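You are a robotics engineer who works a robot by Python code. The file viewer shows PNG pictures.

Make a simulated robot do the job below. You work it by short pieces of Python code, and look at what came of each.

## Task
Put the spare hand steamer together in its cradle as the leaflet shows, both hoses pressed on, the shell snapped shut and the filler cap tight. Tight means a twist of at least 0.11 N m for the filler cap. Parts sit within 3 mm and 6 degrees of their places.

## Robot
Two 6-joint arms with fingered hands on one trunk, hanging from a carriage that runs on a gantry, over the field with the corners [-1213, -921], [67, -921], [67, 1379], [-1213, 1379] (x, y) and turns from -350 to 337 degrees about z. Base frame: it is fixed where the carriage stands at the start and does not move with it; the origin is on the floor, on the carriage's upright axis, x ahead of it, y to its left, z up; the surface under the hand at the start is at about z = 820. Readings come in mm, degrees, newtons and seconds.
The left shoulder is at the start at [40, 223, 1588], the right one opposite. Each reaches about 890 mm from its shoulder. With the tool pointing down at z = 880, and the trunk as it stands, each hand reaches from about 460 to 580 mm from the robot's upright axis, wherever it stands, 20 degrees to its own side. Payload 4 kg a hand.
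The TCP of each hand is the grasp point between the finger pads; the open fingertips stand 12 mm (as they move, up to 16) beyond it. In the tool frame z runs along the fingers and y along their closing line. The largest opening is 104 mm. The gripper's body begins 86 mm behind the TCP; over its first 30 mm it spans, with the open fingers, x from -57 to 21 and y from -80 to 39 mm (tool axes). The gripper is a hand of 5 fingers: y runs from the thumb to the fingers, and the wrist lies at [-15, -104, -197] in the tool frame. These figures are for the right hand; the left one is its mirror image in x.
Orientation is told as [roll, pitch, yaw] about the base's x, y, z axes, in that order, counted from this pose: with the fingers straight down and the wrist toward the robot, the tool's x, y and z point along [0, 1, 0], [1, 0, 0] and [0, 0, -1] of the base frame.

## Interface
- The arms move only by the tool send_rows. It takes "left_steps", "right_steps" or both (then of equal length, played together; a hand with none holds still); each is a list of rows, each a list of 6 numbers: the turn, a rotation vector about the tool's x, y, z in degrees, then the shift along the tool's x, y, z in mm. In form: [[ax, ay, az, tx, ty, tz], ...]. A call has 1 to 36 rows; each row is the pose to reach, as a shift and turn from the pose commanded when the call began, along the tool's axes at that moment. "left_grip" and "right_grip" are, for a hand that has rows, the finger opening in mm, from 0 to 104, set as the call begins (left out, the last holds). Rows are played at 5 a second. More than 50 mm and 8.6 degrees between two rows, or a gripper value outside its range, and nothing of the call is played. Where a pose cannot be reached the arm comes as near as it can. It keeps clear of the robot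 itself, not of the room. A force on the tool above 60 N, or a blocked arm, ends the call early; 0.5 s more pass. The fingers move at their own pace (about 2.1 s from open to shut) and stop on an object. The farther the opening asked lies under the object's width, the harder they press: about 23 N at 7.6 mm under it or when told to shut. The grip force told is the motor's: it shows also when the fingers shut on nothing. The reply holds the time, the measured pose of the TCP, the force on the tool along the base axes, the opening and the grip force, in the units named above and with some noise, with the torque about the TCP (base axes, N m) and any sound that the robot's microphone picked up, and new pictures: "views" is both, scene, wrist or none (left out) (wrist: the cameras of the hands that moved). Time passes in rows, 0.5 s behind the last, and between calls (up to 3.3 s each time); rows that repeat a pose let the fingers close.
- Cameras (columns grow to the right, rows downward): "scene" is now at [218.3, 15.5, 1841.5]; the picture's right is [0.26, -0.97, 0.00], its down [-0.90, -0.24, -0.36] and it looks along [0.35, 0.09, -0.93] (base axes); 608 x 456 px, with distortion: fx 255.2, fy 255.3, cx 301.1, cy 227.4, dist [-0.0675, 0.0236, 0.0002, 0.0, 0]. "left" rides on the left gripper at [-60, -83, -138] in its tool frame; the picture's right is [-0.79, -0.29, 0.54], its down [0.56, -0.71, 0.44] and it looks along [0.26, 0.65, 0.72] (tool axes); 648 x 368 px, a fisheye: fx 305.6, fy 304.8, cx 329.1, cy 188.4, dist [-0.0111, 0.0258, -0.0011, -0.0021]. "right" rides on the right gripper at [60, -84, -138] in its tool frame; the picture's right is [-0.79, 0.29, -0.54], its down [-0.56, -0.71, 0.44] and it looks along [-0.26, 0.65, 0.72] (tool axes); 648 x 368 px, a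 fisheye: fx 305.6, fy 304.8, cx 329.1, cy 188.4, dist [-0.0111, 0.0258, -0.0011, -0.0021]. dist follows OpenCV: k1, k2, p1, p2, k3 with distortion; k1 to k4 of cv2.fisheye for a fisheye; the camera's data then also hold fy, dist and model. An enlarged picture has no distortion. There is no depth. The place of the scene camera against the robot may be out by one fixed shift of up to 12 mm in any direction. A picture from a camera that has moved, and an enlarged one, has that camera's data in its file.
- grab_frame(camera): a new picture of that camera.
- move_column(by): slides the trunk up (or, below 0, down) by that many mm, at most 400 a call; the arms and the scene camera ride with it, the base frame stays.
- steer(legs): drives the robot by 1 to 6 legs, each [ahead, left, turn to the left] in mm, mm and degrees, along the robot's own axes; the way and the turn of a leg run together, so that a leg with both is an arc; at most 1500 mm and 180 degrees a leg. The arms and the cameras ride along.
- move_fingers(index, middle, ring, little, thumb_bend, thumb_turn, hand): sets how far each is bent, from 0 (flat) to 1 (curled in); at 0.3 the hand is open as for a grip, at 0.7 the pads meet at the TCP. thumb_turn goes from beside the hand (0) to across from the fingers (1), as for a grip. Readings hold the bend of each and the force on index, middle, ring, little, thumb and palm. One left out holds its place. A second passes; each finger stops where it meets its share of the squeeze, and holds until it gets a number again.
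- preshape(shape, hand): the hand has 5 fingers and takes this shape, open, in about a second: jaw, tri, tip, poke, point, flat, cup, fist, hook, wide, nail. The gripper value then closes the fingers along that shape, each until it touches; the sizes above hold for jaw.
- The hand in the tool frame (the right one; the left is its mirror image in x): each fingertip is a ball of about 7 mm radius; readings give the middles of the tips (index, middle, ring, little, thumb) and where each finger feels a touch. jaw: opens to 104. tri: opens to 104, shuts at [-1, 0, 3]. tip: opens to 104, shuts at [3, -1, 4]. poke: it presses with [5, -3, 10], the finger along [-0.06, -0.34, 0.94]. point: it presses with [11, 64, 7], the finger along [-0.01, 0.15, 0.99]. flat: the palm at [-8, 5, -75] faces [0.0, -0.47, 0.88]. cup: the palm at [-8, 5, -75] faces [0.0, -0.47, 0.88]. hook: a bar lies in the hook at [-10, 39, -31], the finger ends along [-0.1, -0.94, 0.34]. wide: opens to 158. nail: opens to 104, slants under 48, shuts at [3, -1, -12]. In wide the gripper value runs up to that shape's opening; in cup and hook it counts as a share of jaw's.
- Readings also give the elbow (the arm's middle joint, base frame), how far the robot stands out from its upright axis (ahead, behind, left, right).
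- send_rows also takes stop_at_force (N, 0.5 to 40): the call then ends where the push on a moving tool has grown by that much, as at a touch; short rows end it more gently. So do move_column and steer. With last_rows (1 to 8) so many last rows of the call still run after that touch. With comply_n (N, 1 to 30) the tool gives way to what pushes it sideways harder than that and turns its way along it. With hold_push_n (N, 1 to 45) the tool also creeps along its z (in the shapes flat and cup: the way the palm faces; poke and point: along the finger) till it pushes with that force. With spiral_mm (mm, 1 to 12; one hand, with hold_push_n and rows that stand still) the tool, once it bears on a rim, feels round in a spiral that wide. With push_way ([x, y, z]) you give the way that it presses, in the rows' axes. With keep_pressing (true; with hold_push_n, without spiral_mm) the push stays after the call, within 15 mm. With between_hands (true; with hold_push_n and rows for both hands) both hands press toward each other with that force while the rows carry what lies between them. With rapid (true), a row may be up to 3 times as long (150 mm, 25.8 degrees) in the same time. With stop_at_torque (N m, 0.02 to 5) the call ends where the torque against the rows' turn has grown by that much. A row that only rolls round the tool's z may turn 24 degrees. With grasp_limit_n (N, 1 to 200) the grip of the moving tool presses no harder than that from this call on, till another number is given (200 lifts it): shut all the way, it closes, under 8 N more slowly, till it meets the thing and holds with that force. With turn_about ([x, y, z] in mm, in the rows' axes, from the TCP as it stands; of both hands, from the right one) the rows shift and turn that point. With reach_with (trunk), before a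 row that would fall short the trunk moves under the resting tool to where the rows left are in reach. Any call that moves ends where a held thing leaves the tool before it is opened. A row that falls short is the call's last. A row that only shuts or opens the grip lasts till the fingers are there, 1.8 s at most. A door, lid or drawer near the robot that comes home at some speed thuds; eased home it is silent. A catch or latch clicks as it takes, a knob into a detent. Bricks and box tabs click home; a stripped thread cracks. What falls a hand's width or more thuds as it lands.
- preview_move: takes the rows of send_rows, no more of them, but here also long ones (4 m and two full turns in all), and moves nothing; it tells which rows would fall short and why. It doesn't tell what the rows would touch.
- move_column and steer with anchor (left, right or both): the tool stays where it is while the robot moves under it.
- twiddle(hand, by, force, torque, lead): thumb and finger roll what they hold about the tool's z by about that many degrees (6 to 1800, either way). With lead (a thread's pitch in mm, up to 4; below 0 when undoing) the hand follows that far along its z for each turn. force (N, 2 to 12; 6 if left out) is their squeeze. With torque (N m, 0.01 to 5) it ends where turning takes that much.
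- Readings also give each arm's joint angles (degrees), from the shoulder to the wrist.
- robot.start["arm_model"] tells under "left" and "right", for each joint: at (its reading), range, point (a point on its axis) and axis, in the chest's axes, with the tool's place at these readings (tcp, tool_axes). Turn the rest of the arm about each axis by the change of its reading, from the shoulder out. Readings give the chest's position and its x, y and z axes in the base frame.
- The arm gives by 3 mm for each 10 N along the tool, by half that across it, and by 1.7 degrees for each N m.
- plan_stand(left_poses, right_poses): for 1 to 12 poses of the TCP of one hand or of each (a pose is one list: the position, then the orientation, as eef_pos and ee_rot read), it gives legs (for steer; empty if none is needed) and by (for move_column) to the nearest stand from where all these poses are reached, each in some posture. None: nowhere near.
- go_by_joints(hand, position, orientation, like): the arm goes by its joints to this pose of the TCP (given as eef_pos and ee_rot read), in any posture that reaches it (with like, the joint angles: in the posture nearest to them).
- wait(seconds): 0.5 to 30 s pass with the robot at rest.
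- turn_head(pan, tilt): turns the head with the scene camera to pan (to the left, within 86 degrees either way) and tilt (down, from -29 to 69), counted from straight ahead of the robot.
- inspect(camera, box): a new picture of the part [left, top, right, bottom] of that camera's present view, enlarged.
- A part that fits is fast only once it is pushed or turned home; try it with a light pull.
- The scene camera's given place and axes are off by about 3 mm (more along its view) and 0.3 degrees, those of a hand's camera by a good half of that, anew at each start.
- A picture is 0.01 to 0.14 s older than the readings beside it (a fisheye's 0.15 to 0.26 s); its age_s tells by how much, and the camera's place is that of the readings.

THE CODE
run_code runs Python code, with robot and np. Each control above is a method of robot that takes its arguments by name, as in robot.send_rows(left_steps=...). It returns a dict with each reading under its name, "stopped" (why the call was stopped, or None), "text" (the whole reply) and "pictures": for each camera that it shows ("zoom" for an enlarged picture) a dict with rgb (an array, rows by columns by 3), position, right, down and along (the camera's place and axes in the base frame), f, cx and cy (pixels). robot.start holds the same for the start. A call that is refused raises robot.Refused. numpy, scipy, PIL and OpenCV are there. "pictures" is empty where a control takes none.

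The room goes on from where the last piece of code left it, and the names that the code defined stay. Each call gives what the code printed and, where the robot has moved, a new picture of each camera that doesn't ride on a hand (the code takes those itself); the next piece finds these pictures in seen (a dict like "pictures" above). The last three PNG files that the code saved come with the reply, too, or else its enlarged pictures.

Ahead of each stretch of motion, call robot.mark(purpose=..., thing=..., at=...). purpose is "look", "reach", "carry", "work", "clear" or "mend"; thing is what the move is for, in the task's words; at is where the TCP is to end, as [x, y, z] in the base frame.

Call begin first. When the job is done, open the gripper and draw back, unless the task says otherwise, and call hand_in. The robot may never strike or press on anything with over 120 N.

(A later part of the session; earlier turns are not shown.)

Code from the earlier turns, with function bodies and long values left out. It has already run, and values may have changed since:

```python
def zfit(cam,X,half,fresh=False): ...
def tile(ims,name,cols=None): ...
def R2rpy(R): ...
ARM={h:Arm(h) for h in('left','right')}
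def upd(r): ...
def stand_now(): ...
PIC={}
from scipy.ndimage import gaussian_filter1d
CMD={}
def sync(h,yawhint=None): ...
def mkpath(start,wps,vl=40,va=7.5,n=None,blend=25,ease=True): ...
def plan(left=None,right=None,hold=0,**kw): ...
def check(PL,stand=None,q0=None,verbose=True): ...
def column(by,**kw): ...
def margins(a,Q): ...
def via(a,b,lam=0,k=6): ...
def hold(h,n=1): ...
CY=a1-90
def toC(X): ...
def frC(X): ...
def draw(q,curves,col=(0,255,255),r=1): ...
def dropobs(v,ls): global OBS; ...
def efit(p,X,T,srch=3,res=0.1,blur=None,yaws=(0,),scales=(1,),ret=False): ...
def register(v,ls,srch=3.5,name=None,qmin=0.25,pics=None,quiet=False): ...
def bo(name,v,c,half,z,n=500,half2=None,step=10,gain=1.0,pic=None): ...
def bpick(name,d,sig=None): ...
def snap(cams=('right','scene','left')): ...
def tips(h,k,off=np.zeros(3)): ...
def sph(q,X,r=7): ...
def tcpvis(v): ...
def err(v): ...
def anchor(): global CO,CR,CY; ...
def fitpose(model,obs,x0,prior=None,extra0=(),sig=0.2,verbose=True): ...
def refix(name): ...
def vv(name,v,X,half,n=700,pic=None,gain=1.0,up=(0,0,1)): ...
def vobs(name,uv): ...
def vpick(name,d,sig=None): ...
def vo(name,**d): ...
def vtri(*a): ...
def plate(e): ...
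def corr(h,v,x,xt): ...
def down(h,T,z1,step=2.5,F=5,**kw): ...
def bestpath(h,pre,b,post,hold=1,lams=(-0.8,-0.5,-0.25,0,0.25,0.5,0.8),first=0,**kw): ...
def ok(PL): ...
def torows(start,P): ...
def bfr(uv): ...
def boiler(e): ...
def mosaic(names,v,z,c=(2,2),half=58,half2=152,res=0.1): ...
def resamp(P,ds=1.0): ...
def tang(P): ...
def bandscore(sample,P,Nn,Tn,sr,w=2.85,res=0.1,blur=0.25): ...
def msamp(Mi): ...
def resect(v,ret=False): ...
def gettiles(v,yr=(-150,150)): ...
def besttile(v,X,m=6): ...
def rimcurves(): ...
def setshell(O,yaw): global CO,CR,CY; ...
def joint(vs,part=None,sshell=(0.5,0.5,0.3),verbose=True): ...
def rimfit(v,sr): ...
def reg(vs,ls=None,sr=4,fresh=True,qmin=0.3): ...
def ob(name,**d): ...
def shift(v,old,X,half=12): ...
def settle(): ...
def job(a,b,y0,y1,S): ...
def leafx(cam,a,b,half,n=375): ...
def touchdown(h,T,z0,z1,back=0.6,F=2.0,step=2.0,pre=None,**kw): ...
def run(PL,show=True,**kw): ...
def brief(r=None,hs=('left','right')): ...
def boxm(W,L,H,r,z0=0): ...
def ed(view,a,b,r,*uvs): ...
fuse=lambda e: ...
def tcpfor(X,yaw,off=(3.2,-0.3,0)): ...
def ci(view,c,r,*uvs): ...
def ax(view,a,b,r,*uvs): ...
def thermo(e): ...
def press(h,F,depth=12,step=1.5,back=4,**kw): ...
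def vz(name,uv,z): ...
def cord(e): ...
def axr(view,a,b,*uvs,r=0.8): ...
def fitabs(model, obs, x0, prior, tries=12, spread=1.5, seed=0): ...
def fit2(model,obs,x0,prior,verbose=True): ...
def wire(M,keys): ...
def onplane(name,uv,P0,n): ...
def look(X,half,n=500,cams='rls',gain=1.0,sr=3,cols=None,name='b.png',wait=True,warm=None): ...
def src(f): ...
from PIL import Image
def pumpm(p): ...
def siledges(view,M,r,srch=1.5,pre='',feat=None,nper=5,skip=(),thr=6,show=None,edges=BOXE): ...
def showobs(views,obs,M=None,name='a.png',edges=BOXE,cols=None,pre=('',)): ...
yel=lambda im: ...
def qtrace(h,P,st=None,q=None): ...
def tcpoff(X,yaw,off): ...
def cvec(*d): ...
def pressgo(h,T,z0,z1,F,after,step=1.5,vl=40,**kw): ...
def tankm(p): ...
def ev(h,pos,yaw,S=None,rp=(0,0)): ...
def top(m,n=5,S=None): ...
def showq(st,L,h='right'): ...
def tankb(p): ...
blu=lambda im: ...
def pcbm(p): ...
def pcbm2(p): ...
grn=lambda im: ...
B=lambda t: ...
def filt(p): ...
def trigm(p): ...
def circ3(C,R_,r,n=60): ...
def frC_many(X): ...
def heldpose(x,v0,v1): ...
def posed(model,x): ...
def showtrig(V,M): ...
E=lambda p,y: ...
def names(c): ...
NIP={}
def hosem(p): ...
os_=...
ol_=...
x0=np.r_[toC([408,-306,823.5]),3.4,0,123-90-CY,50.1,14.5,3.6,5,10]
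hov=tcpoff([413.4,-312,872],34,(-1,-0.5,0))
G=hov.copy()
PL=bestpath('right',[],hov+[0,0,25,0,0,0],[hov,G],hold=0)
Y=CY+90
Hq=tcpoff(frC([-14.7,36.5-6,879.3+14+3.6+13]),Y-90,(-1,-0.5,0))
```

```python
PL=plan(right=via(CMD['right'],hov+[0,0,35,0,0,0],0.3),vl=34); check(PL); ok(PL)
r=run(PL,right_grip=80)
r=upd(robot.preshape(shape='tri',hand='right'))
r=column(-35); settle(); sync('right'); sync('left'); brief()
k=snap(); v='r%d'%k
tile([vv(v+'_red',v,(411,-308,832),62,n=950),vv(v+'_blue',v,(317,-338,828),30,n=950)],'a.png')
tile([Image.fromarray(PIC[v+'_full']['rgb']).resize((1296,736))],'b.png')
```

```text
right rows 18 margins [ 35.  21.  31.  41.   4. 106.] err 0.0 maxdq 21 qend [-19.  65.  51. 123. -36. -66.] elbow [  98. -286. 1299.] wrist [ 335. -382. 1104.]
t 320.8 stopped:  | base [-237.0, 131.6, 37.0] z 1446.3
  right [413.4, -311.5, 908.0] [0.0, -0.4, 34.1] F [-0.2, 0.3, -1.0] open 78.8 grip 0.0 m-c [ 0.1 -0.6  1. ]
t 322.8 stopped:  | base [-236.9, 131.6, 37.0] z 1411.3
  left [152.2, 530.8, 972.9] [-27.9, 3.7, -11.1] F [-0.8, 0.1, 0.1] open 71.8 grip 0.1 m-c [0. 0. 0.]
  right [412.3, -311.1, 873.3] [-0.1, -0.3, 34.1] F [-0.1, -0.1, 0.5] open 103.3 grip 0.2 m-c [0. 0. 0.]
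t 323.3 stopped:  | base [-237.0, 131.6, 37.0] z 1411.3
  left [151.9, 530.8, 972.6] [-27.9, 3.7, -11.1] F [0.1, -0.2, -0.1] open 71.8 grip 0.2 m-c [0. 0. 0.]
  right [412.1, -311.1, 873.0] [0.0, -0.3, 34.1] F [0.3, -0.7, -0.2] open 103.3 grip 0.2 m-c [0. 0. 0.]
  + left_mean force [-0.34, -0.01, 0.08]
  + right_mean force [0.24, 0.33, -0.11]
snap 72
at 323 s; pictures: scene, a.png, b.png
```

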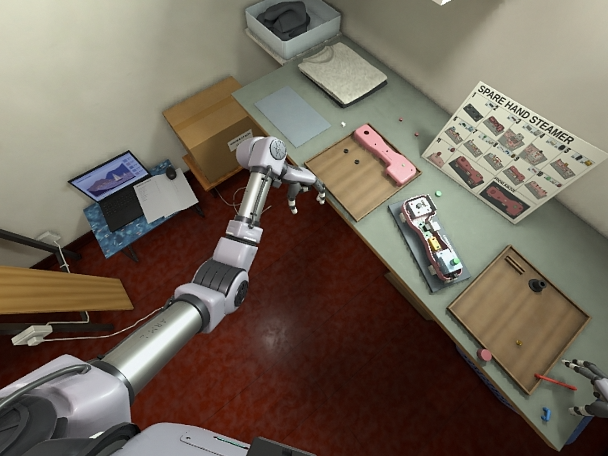

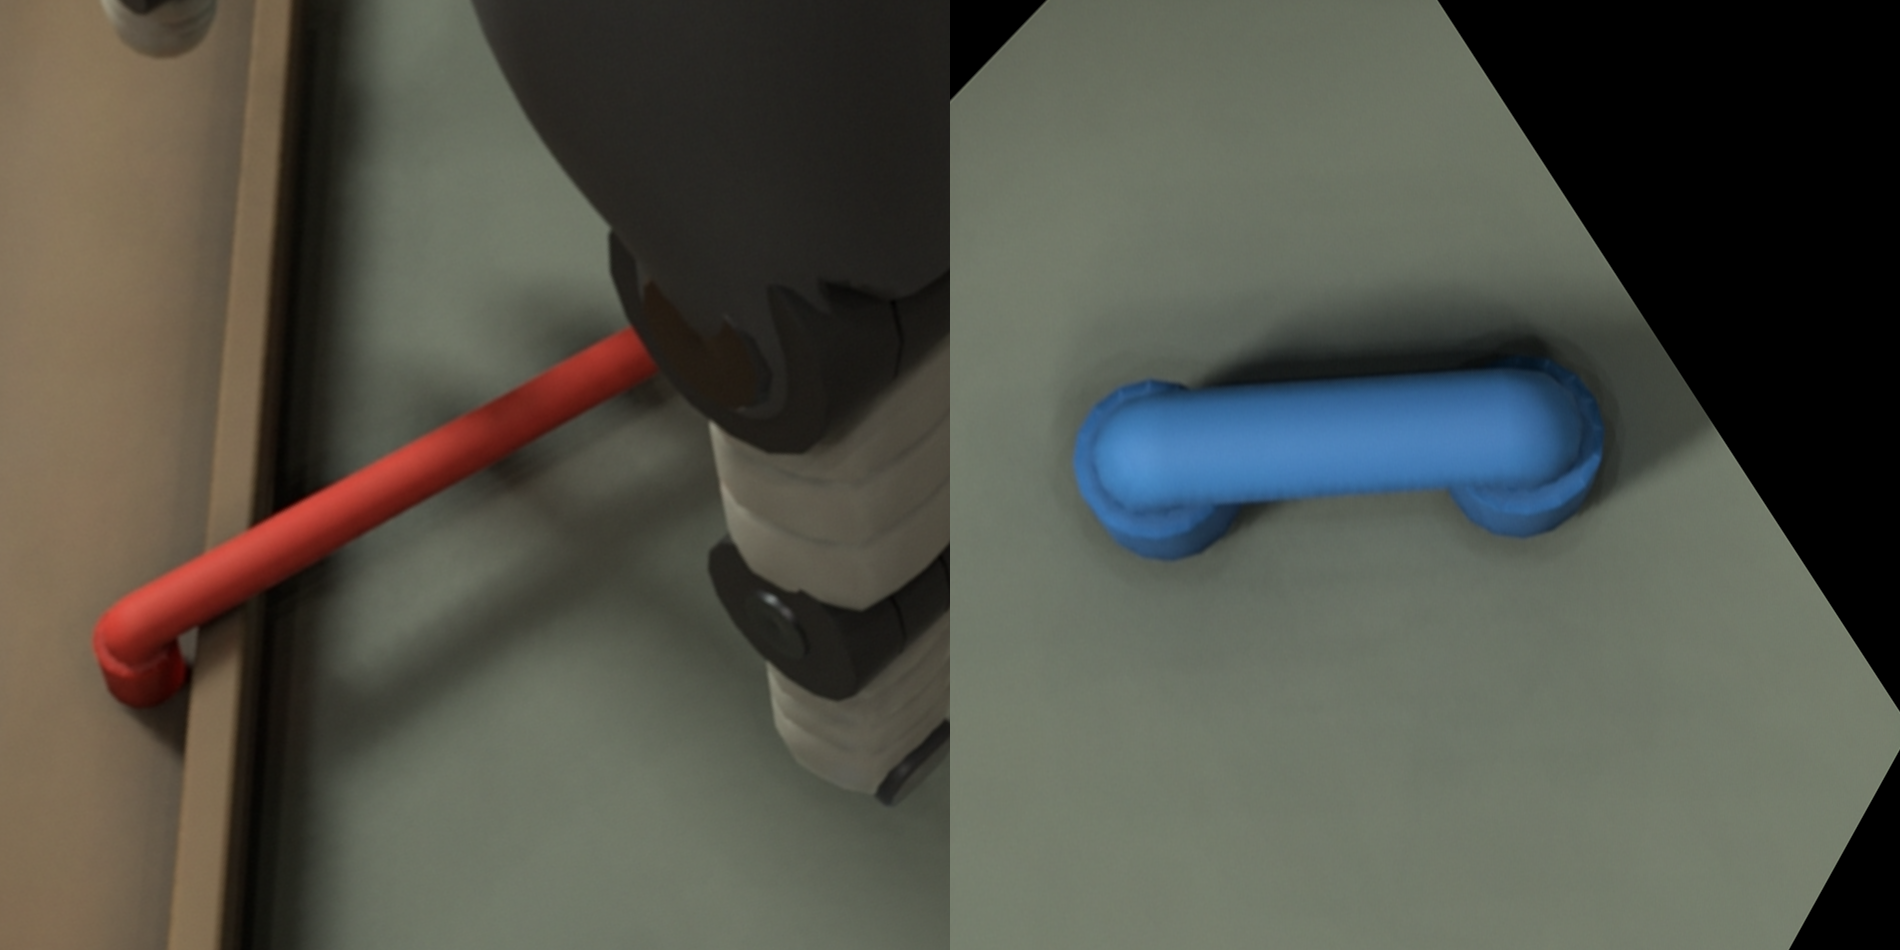

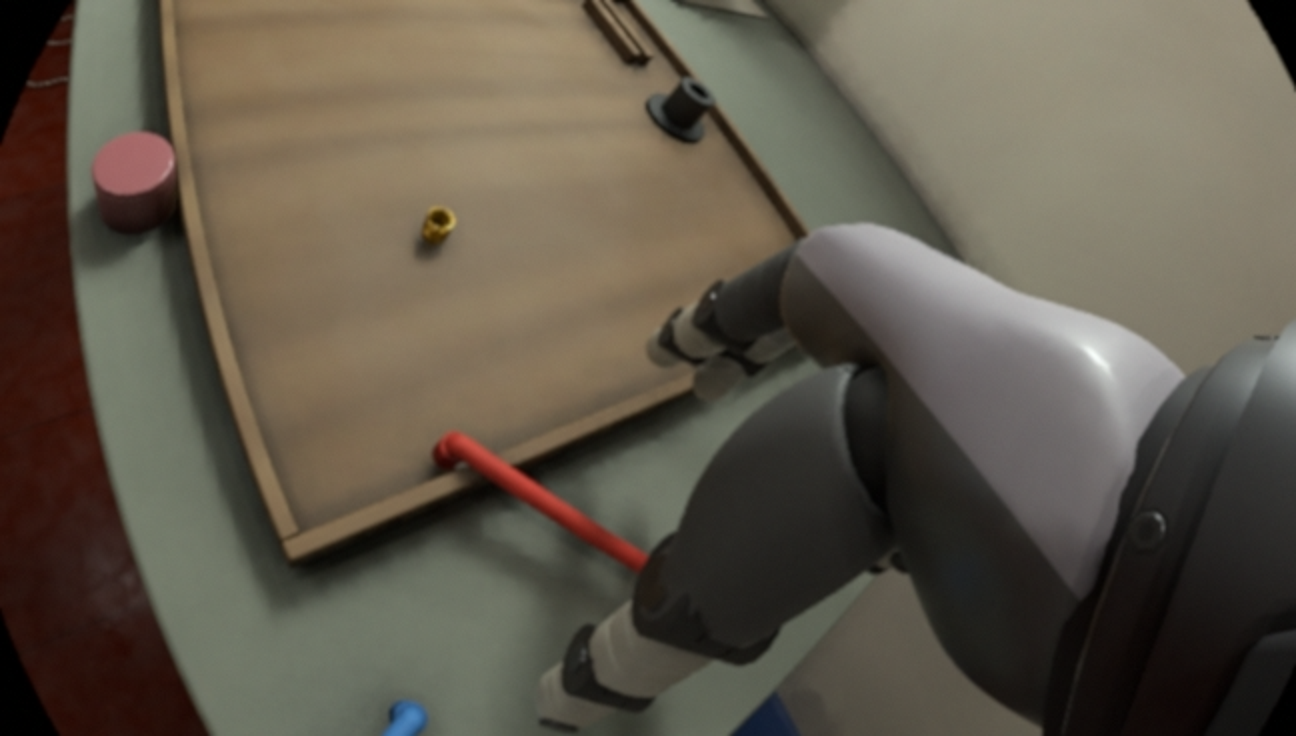

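```python
PIC['r72_cap']=zfit('right',(300,-135,835),35); PIC['r72_spring']=zfit('right',(412,-185,832),18)
o=ax('r72_red','At','Bt','r',(150,584),(600,344),(200,624),(640,385))+ax('r72_red','Ab','Am','R',(101,680),(184,672))+ci('r72_red','Ab','Rb',(143,708))
x0=np.r_[toC([410,-307,824.5]),3.5,0,124-90-CY,50,14,3.55,4.9,10]
x,M=fit2(hosem,o,x0,[9,9,.5,.3,1,9,.05,.2,.1,.1,.1]); print(frC(x[:3]),x[5]+90+CY,frC(M['Ab']),frC(M['Bb']))
tv,Rv=tcpvis('r72'); print(tv,R2rpy(Rv))
c=frC((M['At']*0.44+M['Bt']*0.56)); print(c)
yw=x[5]+CY
tg=tcpoff(c+[0,0,3.3],yw,(-1,-0.6,0)); G=CMD['right'].copy(); G[:3]+=tg[:3]-tv; G[3:]+=tg[3:]-R2rpy(Rv); print(G)
m1=G.copy(); m1[2]+=16
PL={'right':np.r_[mkpath(CMD['right'],[m1],n=7,ease=False),mkpath(m1,[G],vl=6,ease=False)]}; ok(PL)
```

```text
pose [ 137.25 -516.21  824.48    3.47   -0.75   51.59   50.     13.93    3.56    4.9    10.  ] 
  sd [0.25 0.26 0.5  0.3  0.83 0.23 0.05 0.19 0.07 0.08 0.1 ] 
  res [0.15 0.08 0.03 0.06 0.11 0.04 0.17]
[ 412.38 -308.19  824.48] 123.15277484222196 [ 385.05 -266.42  827.5 ] [ 439.71 -349.95  821.45]
[ 413.77 -310.23  874.75] [ 0.18 -0.16 34.03]
[ 415.9  -313.9   838.02]
[ 414.19 -313.61  839.57   -0.18   -0.14   33.22]
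at 323 s; pictures: scene, 1660_zoom.png, 1661_zoom.png
```

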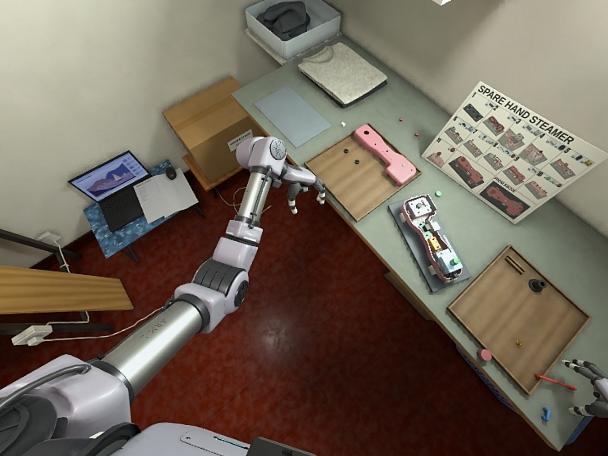

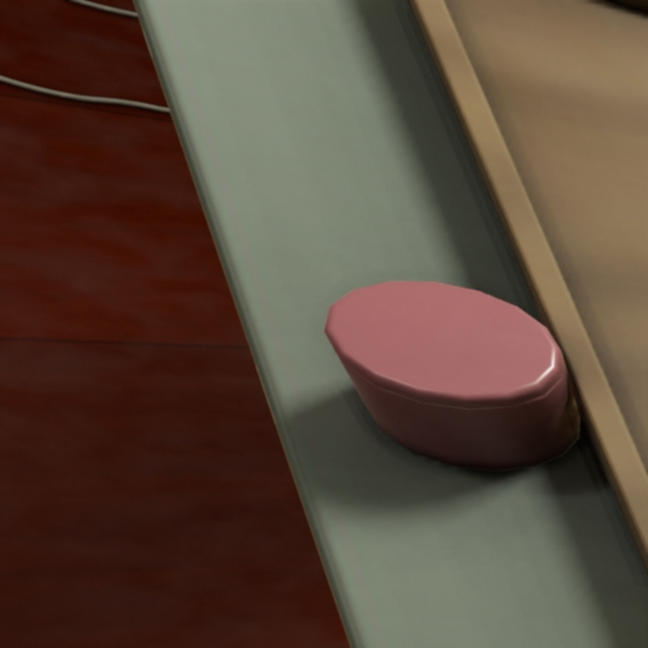

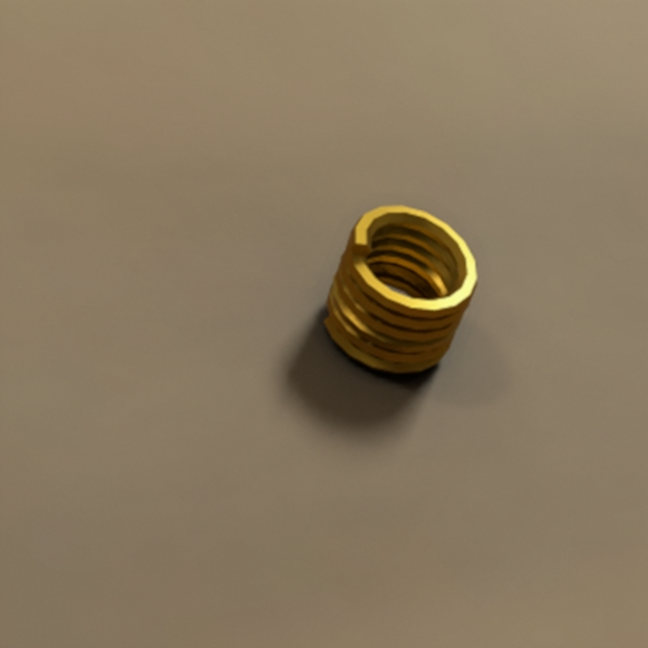

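```python
r=run(PL,right_grip=19); print(r['right_fingertips'])
r=run(hold('right',1),right_grip=0,grasp_limit_n=12); print(r['right_fingertips'],r['right_finger forces'])
k=snap(('right',)); v='r%d'%k
tile([vv(v+'_red',v,(411,-308,832),62,n=950)],'a.png')
```

```text
t 325.7 stopped:  | base [-237.0, 131.6, 37.0] z 1411.3
  right [414.1, -314.4, 838.7] [-0.3, 0.0, 33.1] F [-1.0, 0.2, 0.8] open 17.5 grip 0.0 m-c [-0.1 -0.8 -0.9]
[[6.9, 15.5, 4.2], [-9.9, 15.6, 2.7], [-26.4, -8.2, -55.8], [-42.0, -9.6, -62.5], [-0.7, -16.1, 2.3]]
t 326.8 stopped:  | base [-237.0, 131.6, 37.0] z 1411.2
  right [414.1, -314.5, 838.9] [-0.4, 0.1, 33.1] F [0.6, 0.4, -0.1] open 3.7 grip 12.3 m-c [-0.1 -0.9 -0.7]
  + right_mean force [0.15, 0.23, 0.01]
  + right_touch [[5.5, 3.0, 4.0], [-10.2, 3.6, 3.2], None, None, [-0.5, -3.3, 2.8]]
[[5.7, 8.8, 4.8], [-10.0, 9.1, 3.9], [-26.6, -7.2, -56.6], [-42.5, -10.0, -64.4], [-0.3, -8.3, 3.0]] [4.8, 3.5, 0.0, 0.0, 8.3, 0.1]
snap 73
at 327 s; pictures: scene, a.png
```

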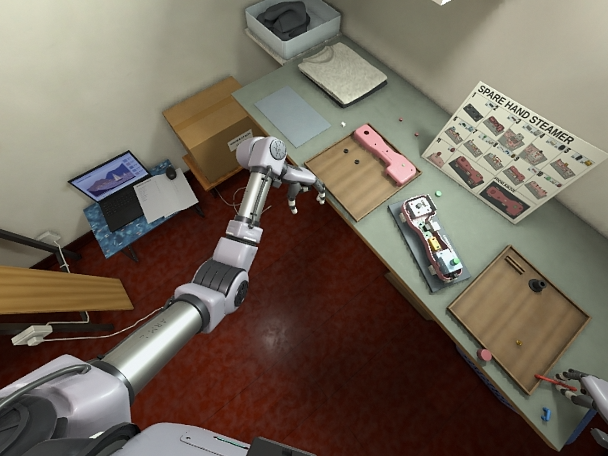

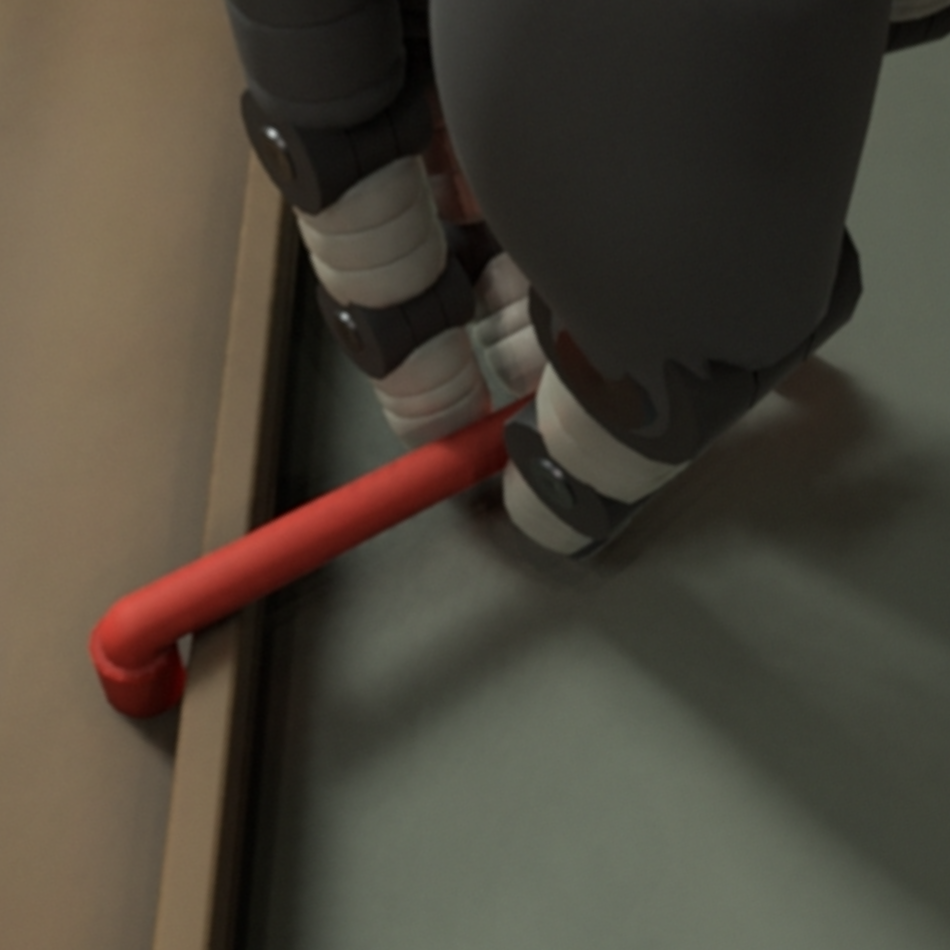

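```python
o=ax('r73_red','At','Bt','r',(150,585),(400,459),(200,627),(480,482))+ax('r73_red','Ab','Am','R',(104,690),(185,680))+ci('r73_red','Ab','Rb',(145,718))
x,M=fit2(hosem,o,x,[2,2,.5,.5,3,3,.05,.2,.1,.1,.1]); print(frC(x[:3]),x[5]+90+CY); xh=x.copy()
A_,B_=NIP['boil'][0],NIP['red'][0]; mid=(A_+B_)/2; yawh=np.degrees(np.arctan2(-(A_-B_)[0],(A_-B_)[1])); print(mid,yawh)
H=corr('right','r73',x,[mid[0],mid[1],898,0,0,yawh]); print(H)
H2=H.copy(); H2[2]=955; up=CMD['right'].copy(); up[2]+=45; u2=(up*0.35+H2*0.65); u2[2]=952; u2[3:]=up[3:]*0.55+H2[3:]*0.45
PL=plan(right=[up,u2,H2,H],vl=29); check(PL); ok(PL); print(np.c_[qtrace('right',PL['right']).round(0),np.array([toC(w[:3]) for w in PL['right']]).round(0),PL['right'][:,5].round(0)])
```

```text
pose [ 136.44 -517.48  824.37    3.47   -1.81   51.6    50.     13.92    3.53    4.85   10.  ] 
  sd [0.33 0.37 0.49 0.5  1.4  0.42 0.05 0.2  0.07 0.08 0.1 ] 
  res [0.06 0.01 0.07 0.03 0.11 0.1  0.02]
[ 411.21 -309.13  824.37] 123.16461752811617
[-14.72  36.54 888.6 ] -0.44743491736864427
[442.37 259.01 913.45  -3.65   1.68 -18.93]
right rows 25 margins [ 29.  16.  22.  39.  -2. 102.] err 0.0 maxdq 28 qend [ 34.  -5.  50. -38. -70.  66.] elbow [  81.  129. 1143.] wrist [ 348.  289. 1114.]
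[[ -10.   60.   42.  117.  -40.  -70.    0.  141. -521.  849.   33.]
 [ -18.   64.   50.  122.  -36.  -66.    0.  140. -520.  869.   33.]
 [ -28.   70.   62.  125.  -27.  -58.    0.  136. -503.  888.   32.]
 [ -34.   72.   71.  115.  -19.  -41.    0.  128. -476.  893.   30.]
 [ -37.   72.   80.   89.  -13.  -13.    0.  121. -450.  898.   29.]
 [ -37.   69.   84.   64.  -14.   12.    0.  113. -423.  903.   27.]
 [ -35.   66.   87.   49.  -18.   25.    0.  106. -396.  908.   25.]
 [ -32.   63.   90.   41.  -24.   32.    0.   98. -369.  913.   23.]
 [ -28.   60.   93.   35.  -31.   35.    0.   91. -342.  918.   22.]
 [ -23.   56.   95.   31.  -38.   36.    0.   83. -316.  923.   20.]
 [ -18.   51.   97.   27.  -45.   35.    0.   76. -289.  928.   18.]
 [ -13.   45.   98.   23.  -52.   35.    0.   68. -262.  933.   16.]
 [  -8.   40.   99.   19.  -58.   34.    0.   61. -235.  938.   15.]
 [  -4.   34.   99.   14.  -63.   33.    0.   53. -209.  943.   13.]
 [   1.   29.   98.    9.  -67.   32.    0.   46. -182.  948.   11.]
 [   5.   23.   96.    3.  -71.   32.    0.   38. -155.  952.    9.]
 [   9.   17.   93.   -4.  -73.   33.    0.   31. -128.  953.    5.]
 [  13.   12.   89.  -11.  -74.   36.    0.   23. -100.  953.    1.]
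 [  17.    7.   84.  -18.  -75.   39.    0.   16.  -73.  953.   -3.]
 [  21.    3.   79.  -24.  -76.   44.    0.    8.  -46.  954.   -7.]
 [  25.   -0.   72.  -29.  -76.   49.    0.    0.  -19.  954.  -11.]
 [  30.   -3.   65.  -34.  -76.   55.    0.   -7.    8.  955.  -16.]
 [  33.   -5.   56.  -37.  -75.   62.    0.  -13.   30.  942.  -19.]
 [  34.   -5.   52.  -37.  -72.   65.    0.  -14.   31.  923.  -19.]
 [  34.   -5.   50.  -38.  -70.   66.    0.  -14.   31.  913.  -19.]]
at 327 s; pictures: scene
```

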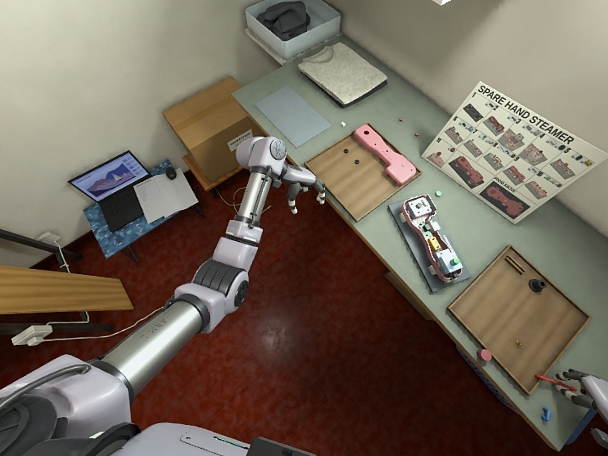

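```python
def retime(h,P,dqmax=15):
    P0=np.r_[[CMD[h]],P]; u=np.linspace(0,len(P),len(P)*4+1); F=np.stack([np.interp(u,np.arange(len(P0)),P0[:,i]) for i in range(6)],1)
    Q=qtrace(h,F)[:,:6]; w=np.maximum(np.abs(np.diff(Q,axis=0)).max(1)/dqmax,0.25); w=gaussian_filter1d(w,2,mode='nearest'); s=np.r_[0,np.cumsum(w)]; n=int(np.ceil(s[-1]-0.2))
    f=np.linspace(0,s[-1],n+1)[1:]; return {h:np.stack([np.interp(f,s,F[:,i]) for i in range(6)],1)}
u1=up*0.8+H2*0.2; u1[2]=893; u1[3:]=up[3:]
PL=retime('right',plan(right=[up,u1,u2,H2,H],vl=34)['right']); check(PL); ok(PL)
robot.mark(purpose='carry',thing='red hose',at=[float(H[0]),float(H[1]),895.0])
r=run(PL)
V=look([-15,36,897],65,n=660,gain=1.1); print(err(V[0]))
tile([vv(v+n,v,frC([-14.7,y_,898]),20,n=500,gain=1.1) for n,y_ in(('A',84),('B',-11)) for v in V],'a.png',3)
```

```text
right rows 23 margins [ 34.  16.  23.  41.   3. 102.] err 0.0 maxdq 16 qend [ 34.  -5.  50. -38. -70.  66.] elbow [  81.  129. 1143.] wrist [ 348.  289. 1114.]
t 331.9 stopped:  | base [-237.0, 131.6, 37.0] z 1411.3
  right [444.4, 259.9, 911.9] [-3.8, 1.7, -19.1] F [0.1, 0.3, -0.2] open 3.4 grip 12.6 m-c [ 2.   0.9 -1.5]
  + right_touch [[5.7, 4.4, 3.8], [-10.0, 4.1, 3.3], None, None, [0.0, -2.9, 2.8]]
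snap 74
r74 [ 0.25 -0.85 -0.63 -0.02 -0.04  0.14] rim 170/170 0.07 marks [0.99]
l74 [-0.75  1.41 -1.13 -0.04 -0.04  0.03] rim 209/216 0.07 marks [0.1]
s74 [ 0.25 -0.03  0.07  0.   -0.02 -0.03] rim 123/124 0.10 marks [0.54 0.16]
shell [445.57 224.61   0.  ] -18.53
[ 3.79  1.36 -2.14]
at 332 s; pictures: scene, b.png, a.png
```

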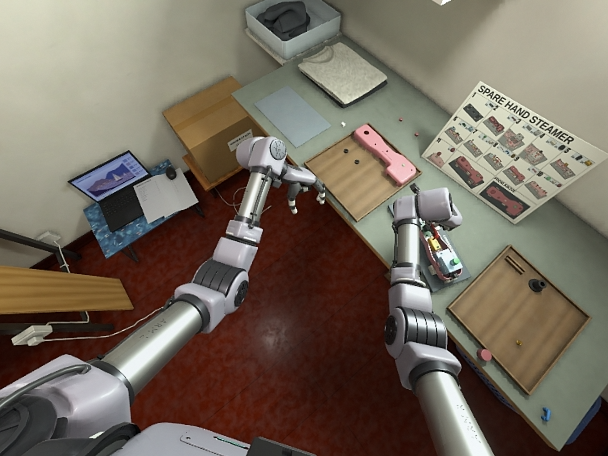

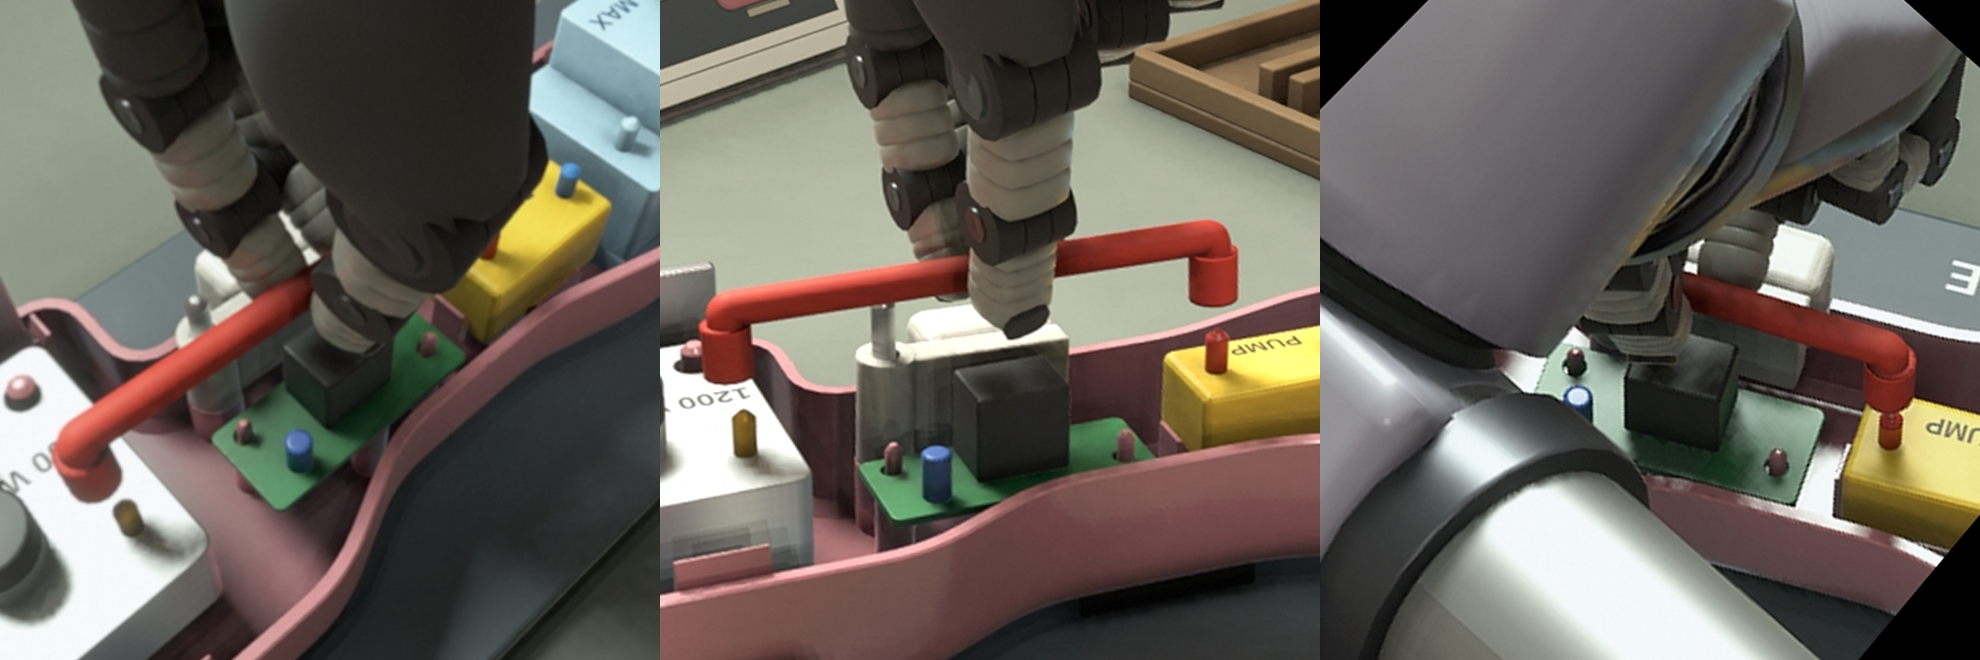

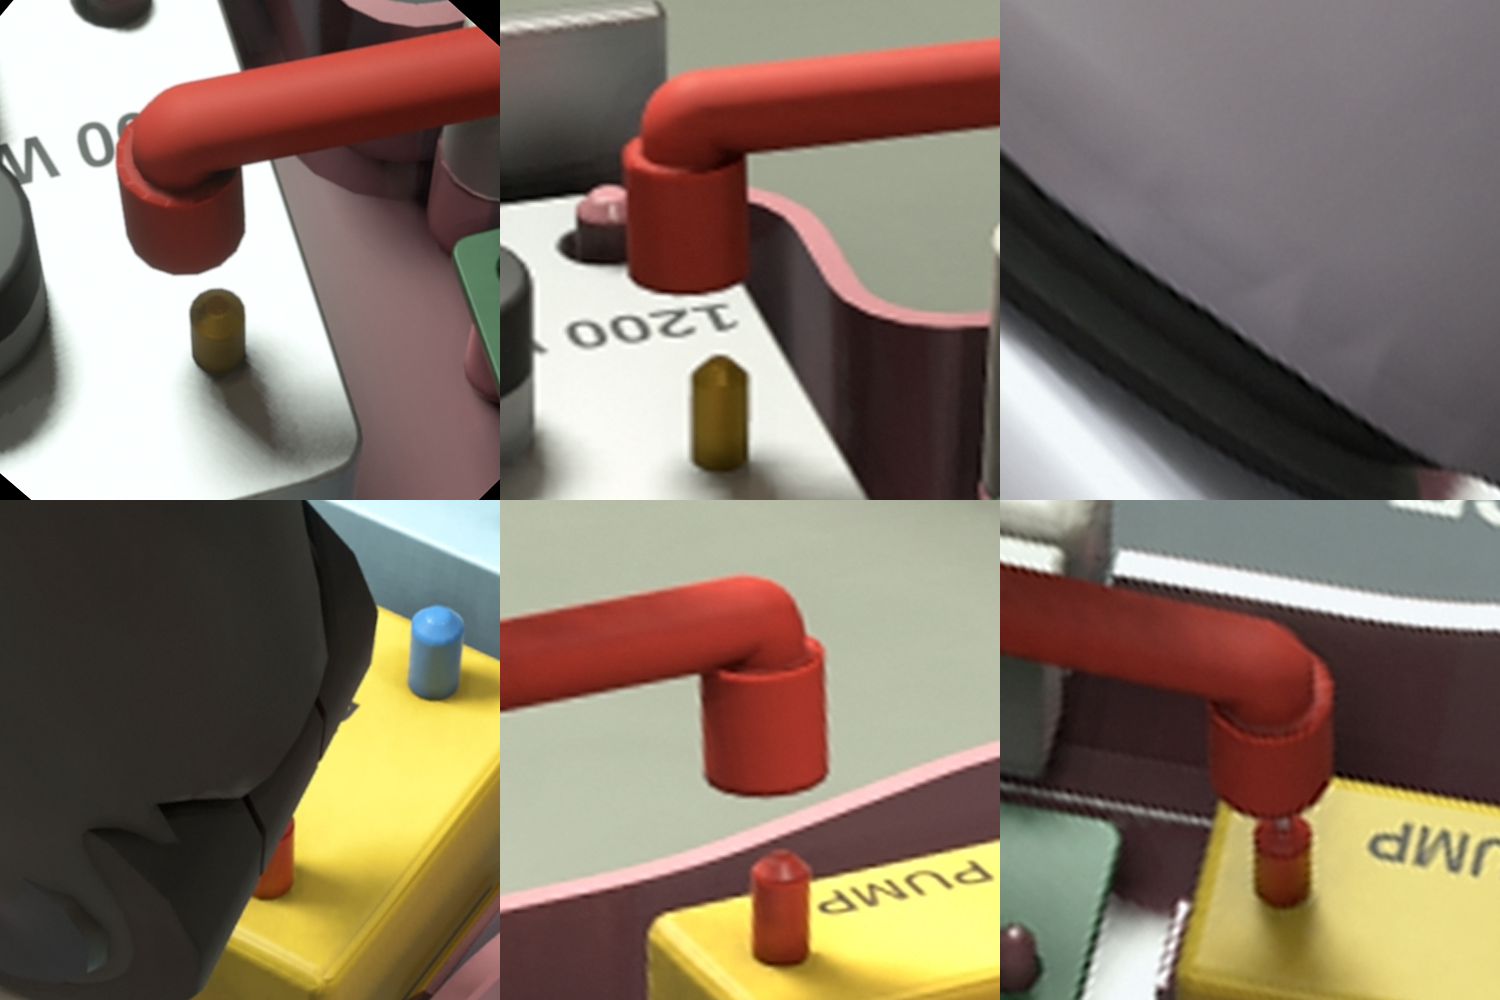

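```python
o=ax('r74A','Ab','Am','R',(121,195),(125,230),(244,215))+ci('r74A','Ab','Rb',(186,274))+ax('r74A','At','Bt','r',(250,72),(480,31),(280,155),(480,118))
o+=ax('l74A','Ab','Am','R',(125,175),(129,270),(247,175),(249,270))+ci('l74A','Ab','Rb',(189,294))+ax('l74A','At','Bt','r',(250,64),(480,41),(280,148),(480,126))
o+=ax('l74B','Bb','Bm','R',(202,200),(205,265),(325,170),(328,262))+ci('l74B','Bb','Rb',(268,296))+ax('l74B','At','Bt','r',(20,115),(200,82),(20,208),(190,174))
o+=ax('s74B','Bb','Bm','R',(211,230),(211,265),(333,220),(332,262))+ci('s74B','Bb','Rb',(272,317))+ax('s74B','At','Bt','r',(20,73),(220,112),(20,162),(200,197))
x,M=fit2(hosem,o,[-12,38,896,0,0,0,50,14,3.55,4.9,10],[5,5,5,5,5,5,.3,.5,.1,.1,.1]); print(M['Ab'],M['Bb'])
print(vtri(('r74A',(217,305)),('l74A',(219,358))),vtri(('l74B',(281,354)),('s74B',(282,326))))
```

```text
pose [-11.72  37.51 894.56  -0.98   2.74  -3.33  50.26  13.74   3.47   4.92  10.  ] 
  sd [0.23 0.07 0.17 0.15 1.18 0.17 0.06 0.17 0.05 0.05 0.1 ] 
  res [0.18 0.28 0.23 0.15 0.09 0.16 0.29 0.12 0.2  0.23 0.15 0.09 0.02 0.02 0.1  0.03 0.02 0.09 0.06 0.04 0.04 0.12 0.13 0.08 0.1  0.01 0.23 0.2  0.11 0.05 0.05
 0.39 0.04 0.36 0.02]
[ -8.84  87.68 893.7 ] [-14.59 -12.66 895.41]
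(array([-14.18,  86.55, 888.22]), array([0.14, 0.14])) (array([-14.99, -13.72, 888.16]), array([0.04, 0.04]))
at 332 s; pictures: none, as the robot has not moved
```

```python
HR=x[6:].copy(); xprev=x.copy(); Vp=V; TG=[-14.6,36.45,0,0,0,-0.46]
TG[2]=891.8; T=corr('right',V[0],x,TG); print(T)
r=run(plan(right=[T],vl=3,va=2.5,ease=False))
V=look([-15,36,897],65,n=400,gain=1.1,name='c.png'); print(err(V[0]))
x=heldpose(xprev,Vp[0],V[0]); M=posed(hosem,x); print(x[:6].round(2),M['Ab'],M['Bb'])
def showhose(V,M,pairs,ys=(84,-11),half=17):
    ims=[]
    for i,n in pairs:
        v=V[i]; q=vv(v+n,v,frC([-14.7,ys[n=='B'],893]),half,n=700,gain=1.1)
        ims.append(draw(q,[circ3(M[n+'b'],M['_R'],M['R']),circ3(M[n+'m'],M['_R'],M['R'])],r=2))
    tile(ims,'a.png',2)
showhose(V,M,[(0,'A'),(1,'A'),(1,'B'),(2,'B')])
```

```text
[438.62 258.9  910.66  -2.81  -1.11 -16.08]
t 333.2 stopped:  | base [-237.0, 131.6, 37.0] z 1411.3
  right [440.5, 258.5, 909.2] [-3.3, -1.0, -16.2] F [-0.1, 0.8, 0.1] open 3.5 grip 12.1 m-c [ 1.9 -0.4 -1.5]
  + right_touch [[6.4, 4.5, 4.0], [-9.7, 3.3, 3.2], None, None, [0.3, -3.1, 3.3]]
snap 75
r75 [ 1.2  -0.21 -1.02  0.04 -0.06  0.14] rim 184/184 0.06 marks []
l75 [-0.92  1.64 -0.75 -0.   -0.01 -0.03] rim 208/212 0.07 marks [0.9  0.07]
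s75 [ 0.21 -0.23 -0.21 -0.01 -0.   -0.02] rim 155/160 0.10 marks [0.36 0.35]
shell [445.11 224.29   0.  ] -18.52
[ 3.03  0.1  -2.27]
[-14.88  34.88 891.63  -0.38  -0.07  -0.41] [-14.52  85.14 891.29] [-15.24 -15.38 891.96]
at 334 s; pictures: scene, c.png, a.png
```

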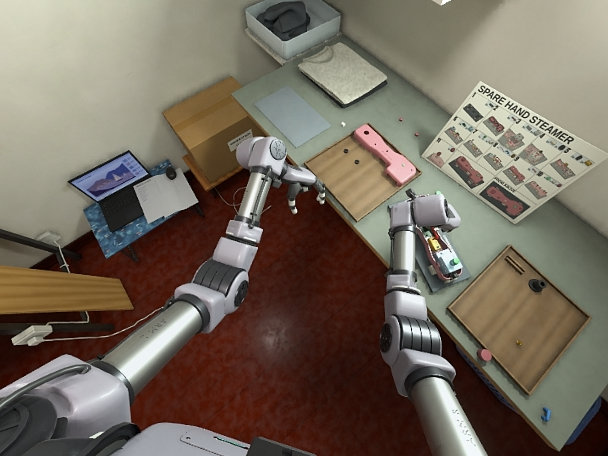

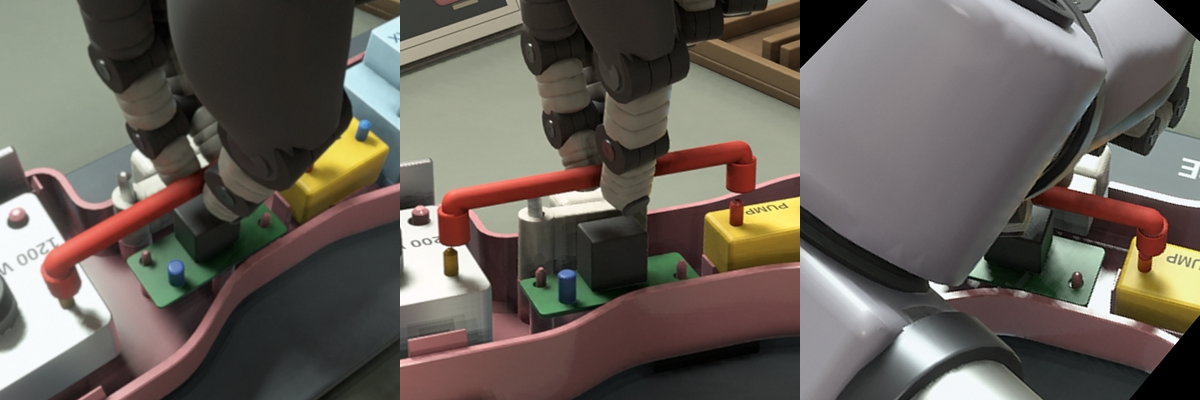

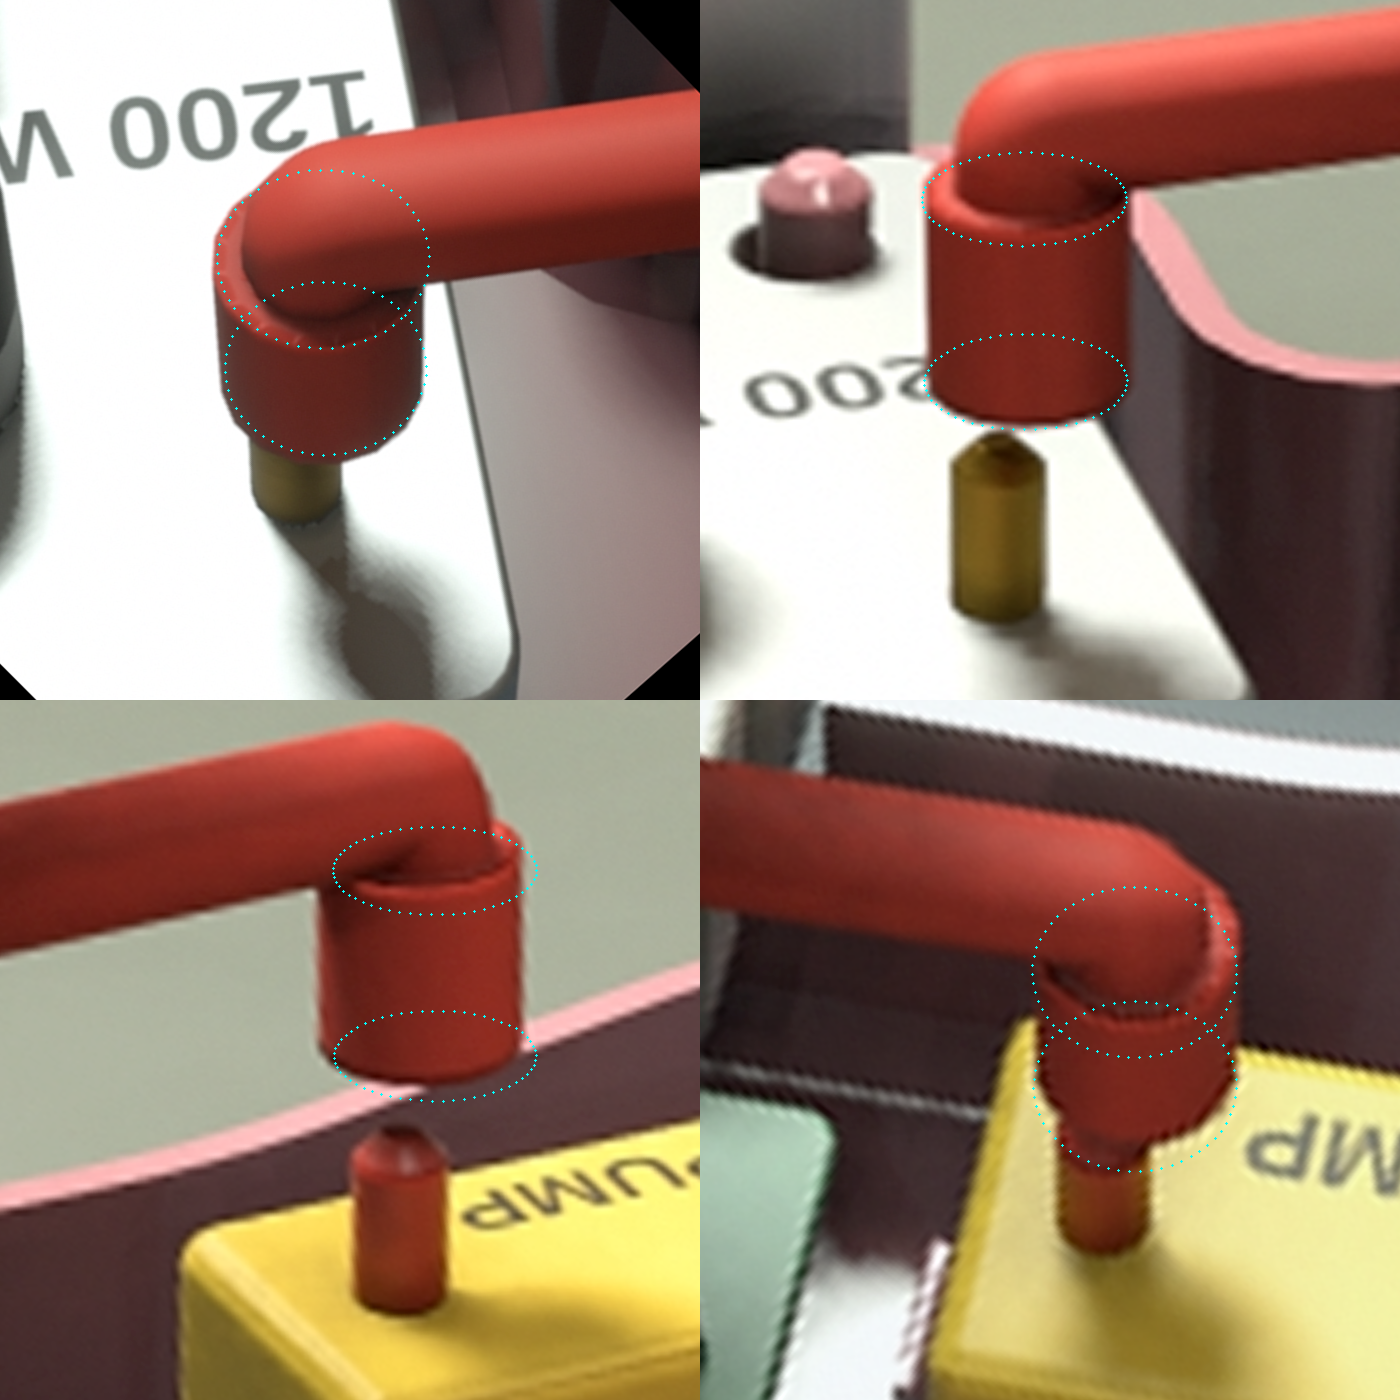

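```python
o=ax('r75A','Ab','Am','R',(214,270),(222,380),(424,370))+ci('r75A','Ab','Rb',(320,463))+ax('r75A','At','Bt','r',(400,133),(690,92),(450,281),(690,253))
o+=ax('l75A','Ab','Am','R',(225,220),(228,380),(430,220),(431,380))+ci('l75A','Ab','Rb',(328,425))+ax('l75A','At','Bt','r',(450,39),(690,10),(460,186),(690,155))
o+=ax('l75B','Bb','Bm','R',(318,200),(320,345),(521,160),(524,335))+ci('l75B','Bb','Rb',(422,383))+ax('l75B','At','Bt','r',(20,104),(300,42),(20,246),(300,183))
o+=ax('s75B','Bb','Bm','R',(337,300),(338,360),(541,250),(538,360))+ci('s75B','Bb','Rb',(437,444))+ax('s75B','At','Bt','r',(20,64),(350,116),(20,208),(320,257))
x,M=fit2(hosem,o,x,[5,5,5,5,3,5,.3,.5,.1,.1,.1]); print(M['Ab'],M['Bb'])
print(vtri(('r75A',(297,483)),('l75A',(299,602))),vtri(('l75B',(400,1296-700)),('s75B',(403,513))))
xprev=x.copy(); Vp=V
```

```text
pose [-14.85  35.05 892.01  -0.18   1.32   0.86  50.28  13.59   3.46   4.93  10.  ] 
  sd [0.22 0.07 0.17 0.15 1.11 0.17 0.07 0.18 0.05 0.05 0.1 ] 
  res [0.09 0.08 0.14 0.02 0.11 0.18 0.04 0.21 0.07 0.09 0.07 0.07 0.03 0.06 0.02 0.09 0.05 0.03 0.05 0.04 0.04 0.03 0.21 0.09 0.12 0.21 0.06 0.11 0.02 0.04 0.08
 0.1  0.02 0.01 0.02]
[-15.6   85.33 891.85] [-14.09 -15.23 892.18]
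(array([-13.98,  86.52, 878.93]), array([0.13, 0.13])) (array([-14.58, -13.72, 878.89]), array([0.1, 0.1]))
at 334 s; pictures: none, as the robot has not moved
```

```python
x[4]*=0.5
T=corr('right',V[0],x,[-14.3,36.4,879.2,0,0,-0.35]); print(T)
r=touchdown('right',T,T[2]+11.5,T[2]-2,back=0.3,F=4,step=1.5)
print(r['stopped'],r['right_touch'],CMD['right'][2]-T[2],[l for l in r['text'].split('\n') if 'heard' in l])
V=look([-15,36,890],65,n=660,gain=1.1,name='c.png'); print(err(V[0]))
x=heldpose(xprev,Vp[0],V[0]); M=posed(hosem,x); print(x[:6].round(2),M['Ab'],M['Bb'])
tile([vv(V[i]+n,V[i],frC([-14.7,(84,-11)[n=='B'],888]),17,n=480,gain=1.1) for i,n in[(0,'A'),(1,'A'),(1,'B'),(2,'B')]],'a.png')
```

```text
[439.31 260.03 897.84  -2.65  -1.78 -17.3 ]
t 336.5 stopped:  | base [-236.9, 131.6, 37.0] z 1411.2
  right [441.5, 259.3, 900.7] [-3.0, -1.6, -17.3] F [-1.4, -2.2, 1.9] open 3.5 grip 11.7 m-c [0. 0. 0.]
  + right_touch [[5.7, 4.4, 4.1], [-10.7, 3.5, 3.2], None, None, [-0.4, -3.5, 2.7]]
  + a touch in row 9; it went on from row 11 
None [[5.7, 4.4, 4.1], [-10.7, 3.5, 3.2], None, None, [-0.4, -3.5, 2.7]] 2.8552752623064634 []
snap 76
r76 [ 0.32  0.18 -0.59 -0.28  0.13  0.04] rim 174/179 0.11 marks [0.61 0.86]
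l76 [-0.91  1.02 -1.34 -0.06 -0.02  0.04] rim 210/212 0.06 marks [0.17]
s76 [ 0.21 -0.29 -0.02 -0.01 -0.02 -0.03] rim 143/153 0.07 marks [0.18 0.21]
shell [445.27 224.2    0.  ] -18.45
[ 0.83  1.22 -0.65]
[-14.52  36.71 883.66  -0.19   0.91  -0.19] [-14.35  87.   883.5 ] [-14.68 -13.57 883.83]
at 337 s; pictures: scene, c.png, a.png
```

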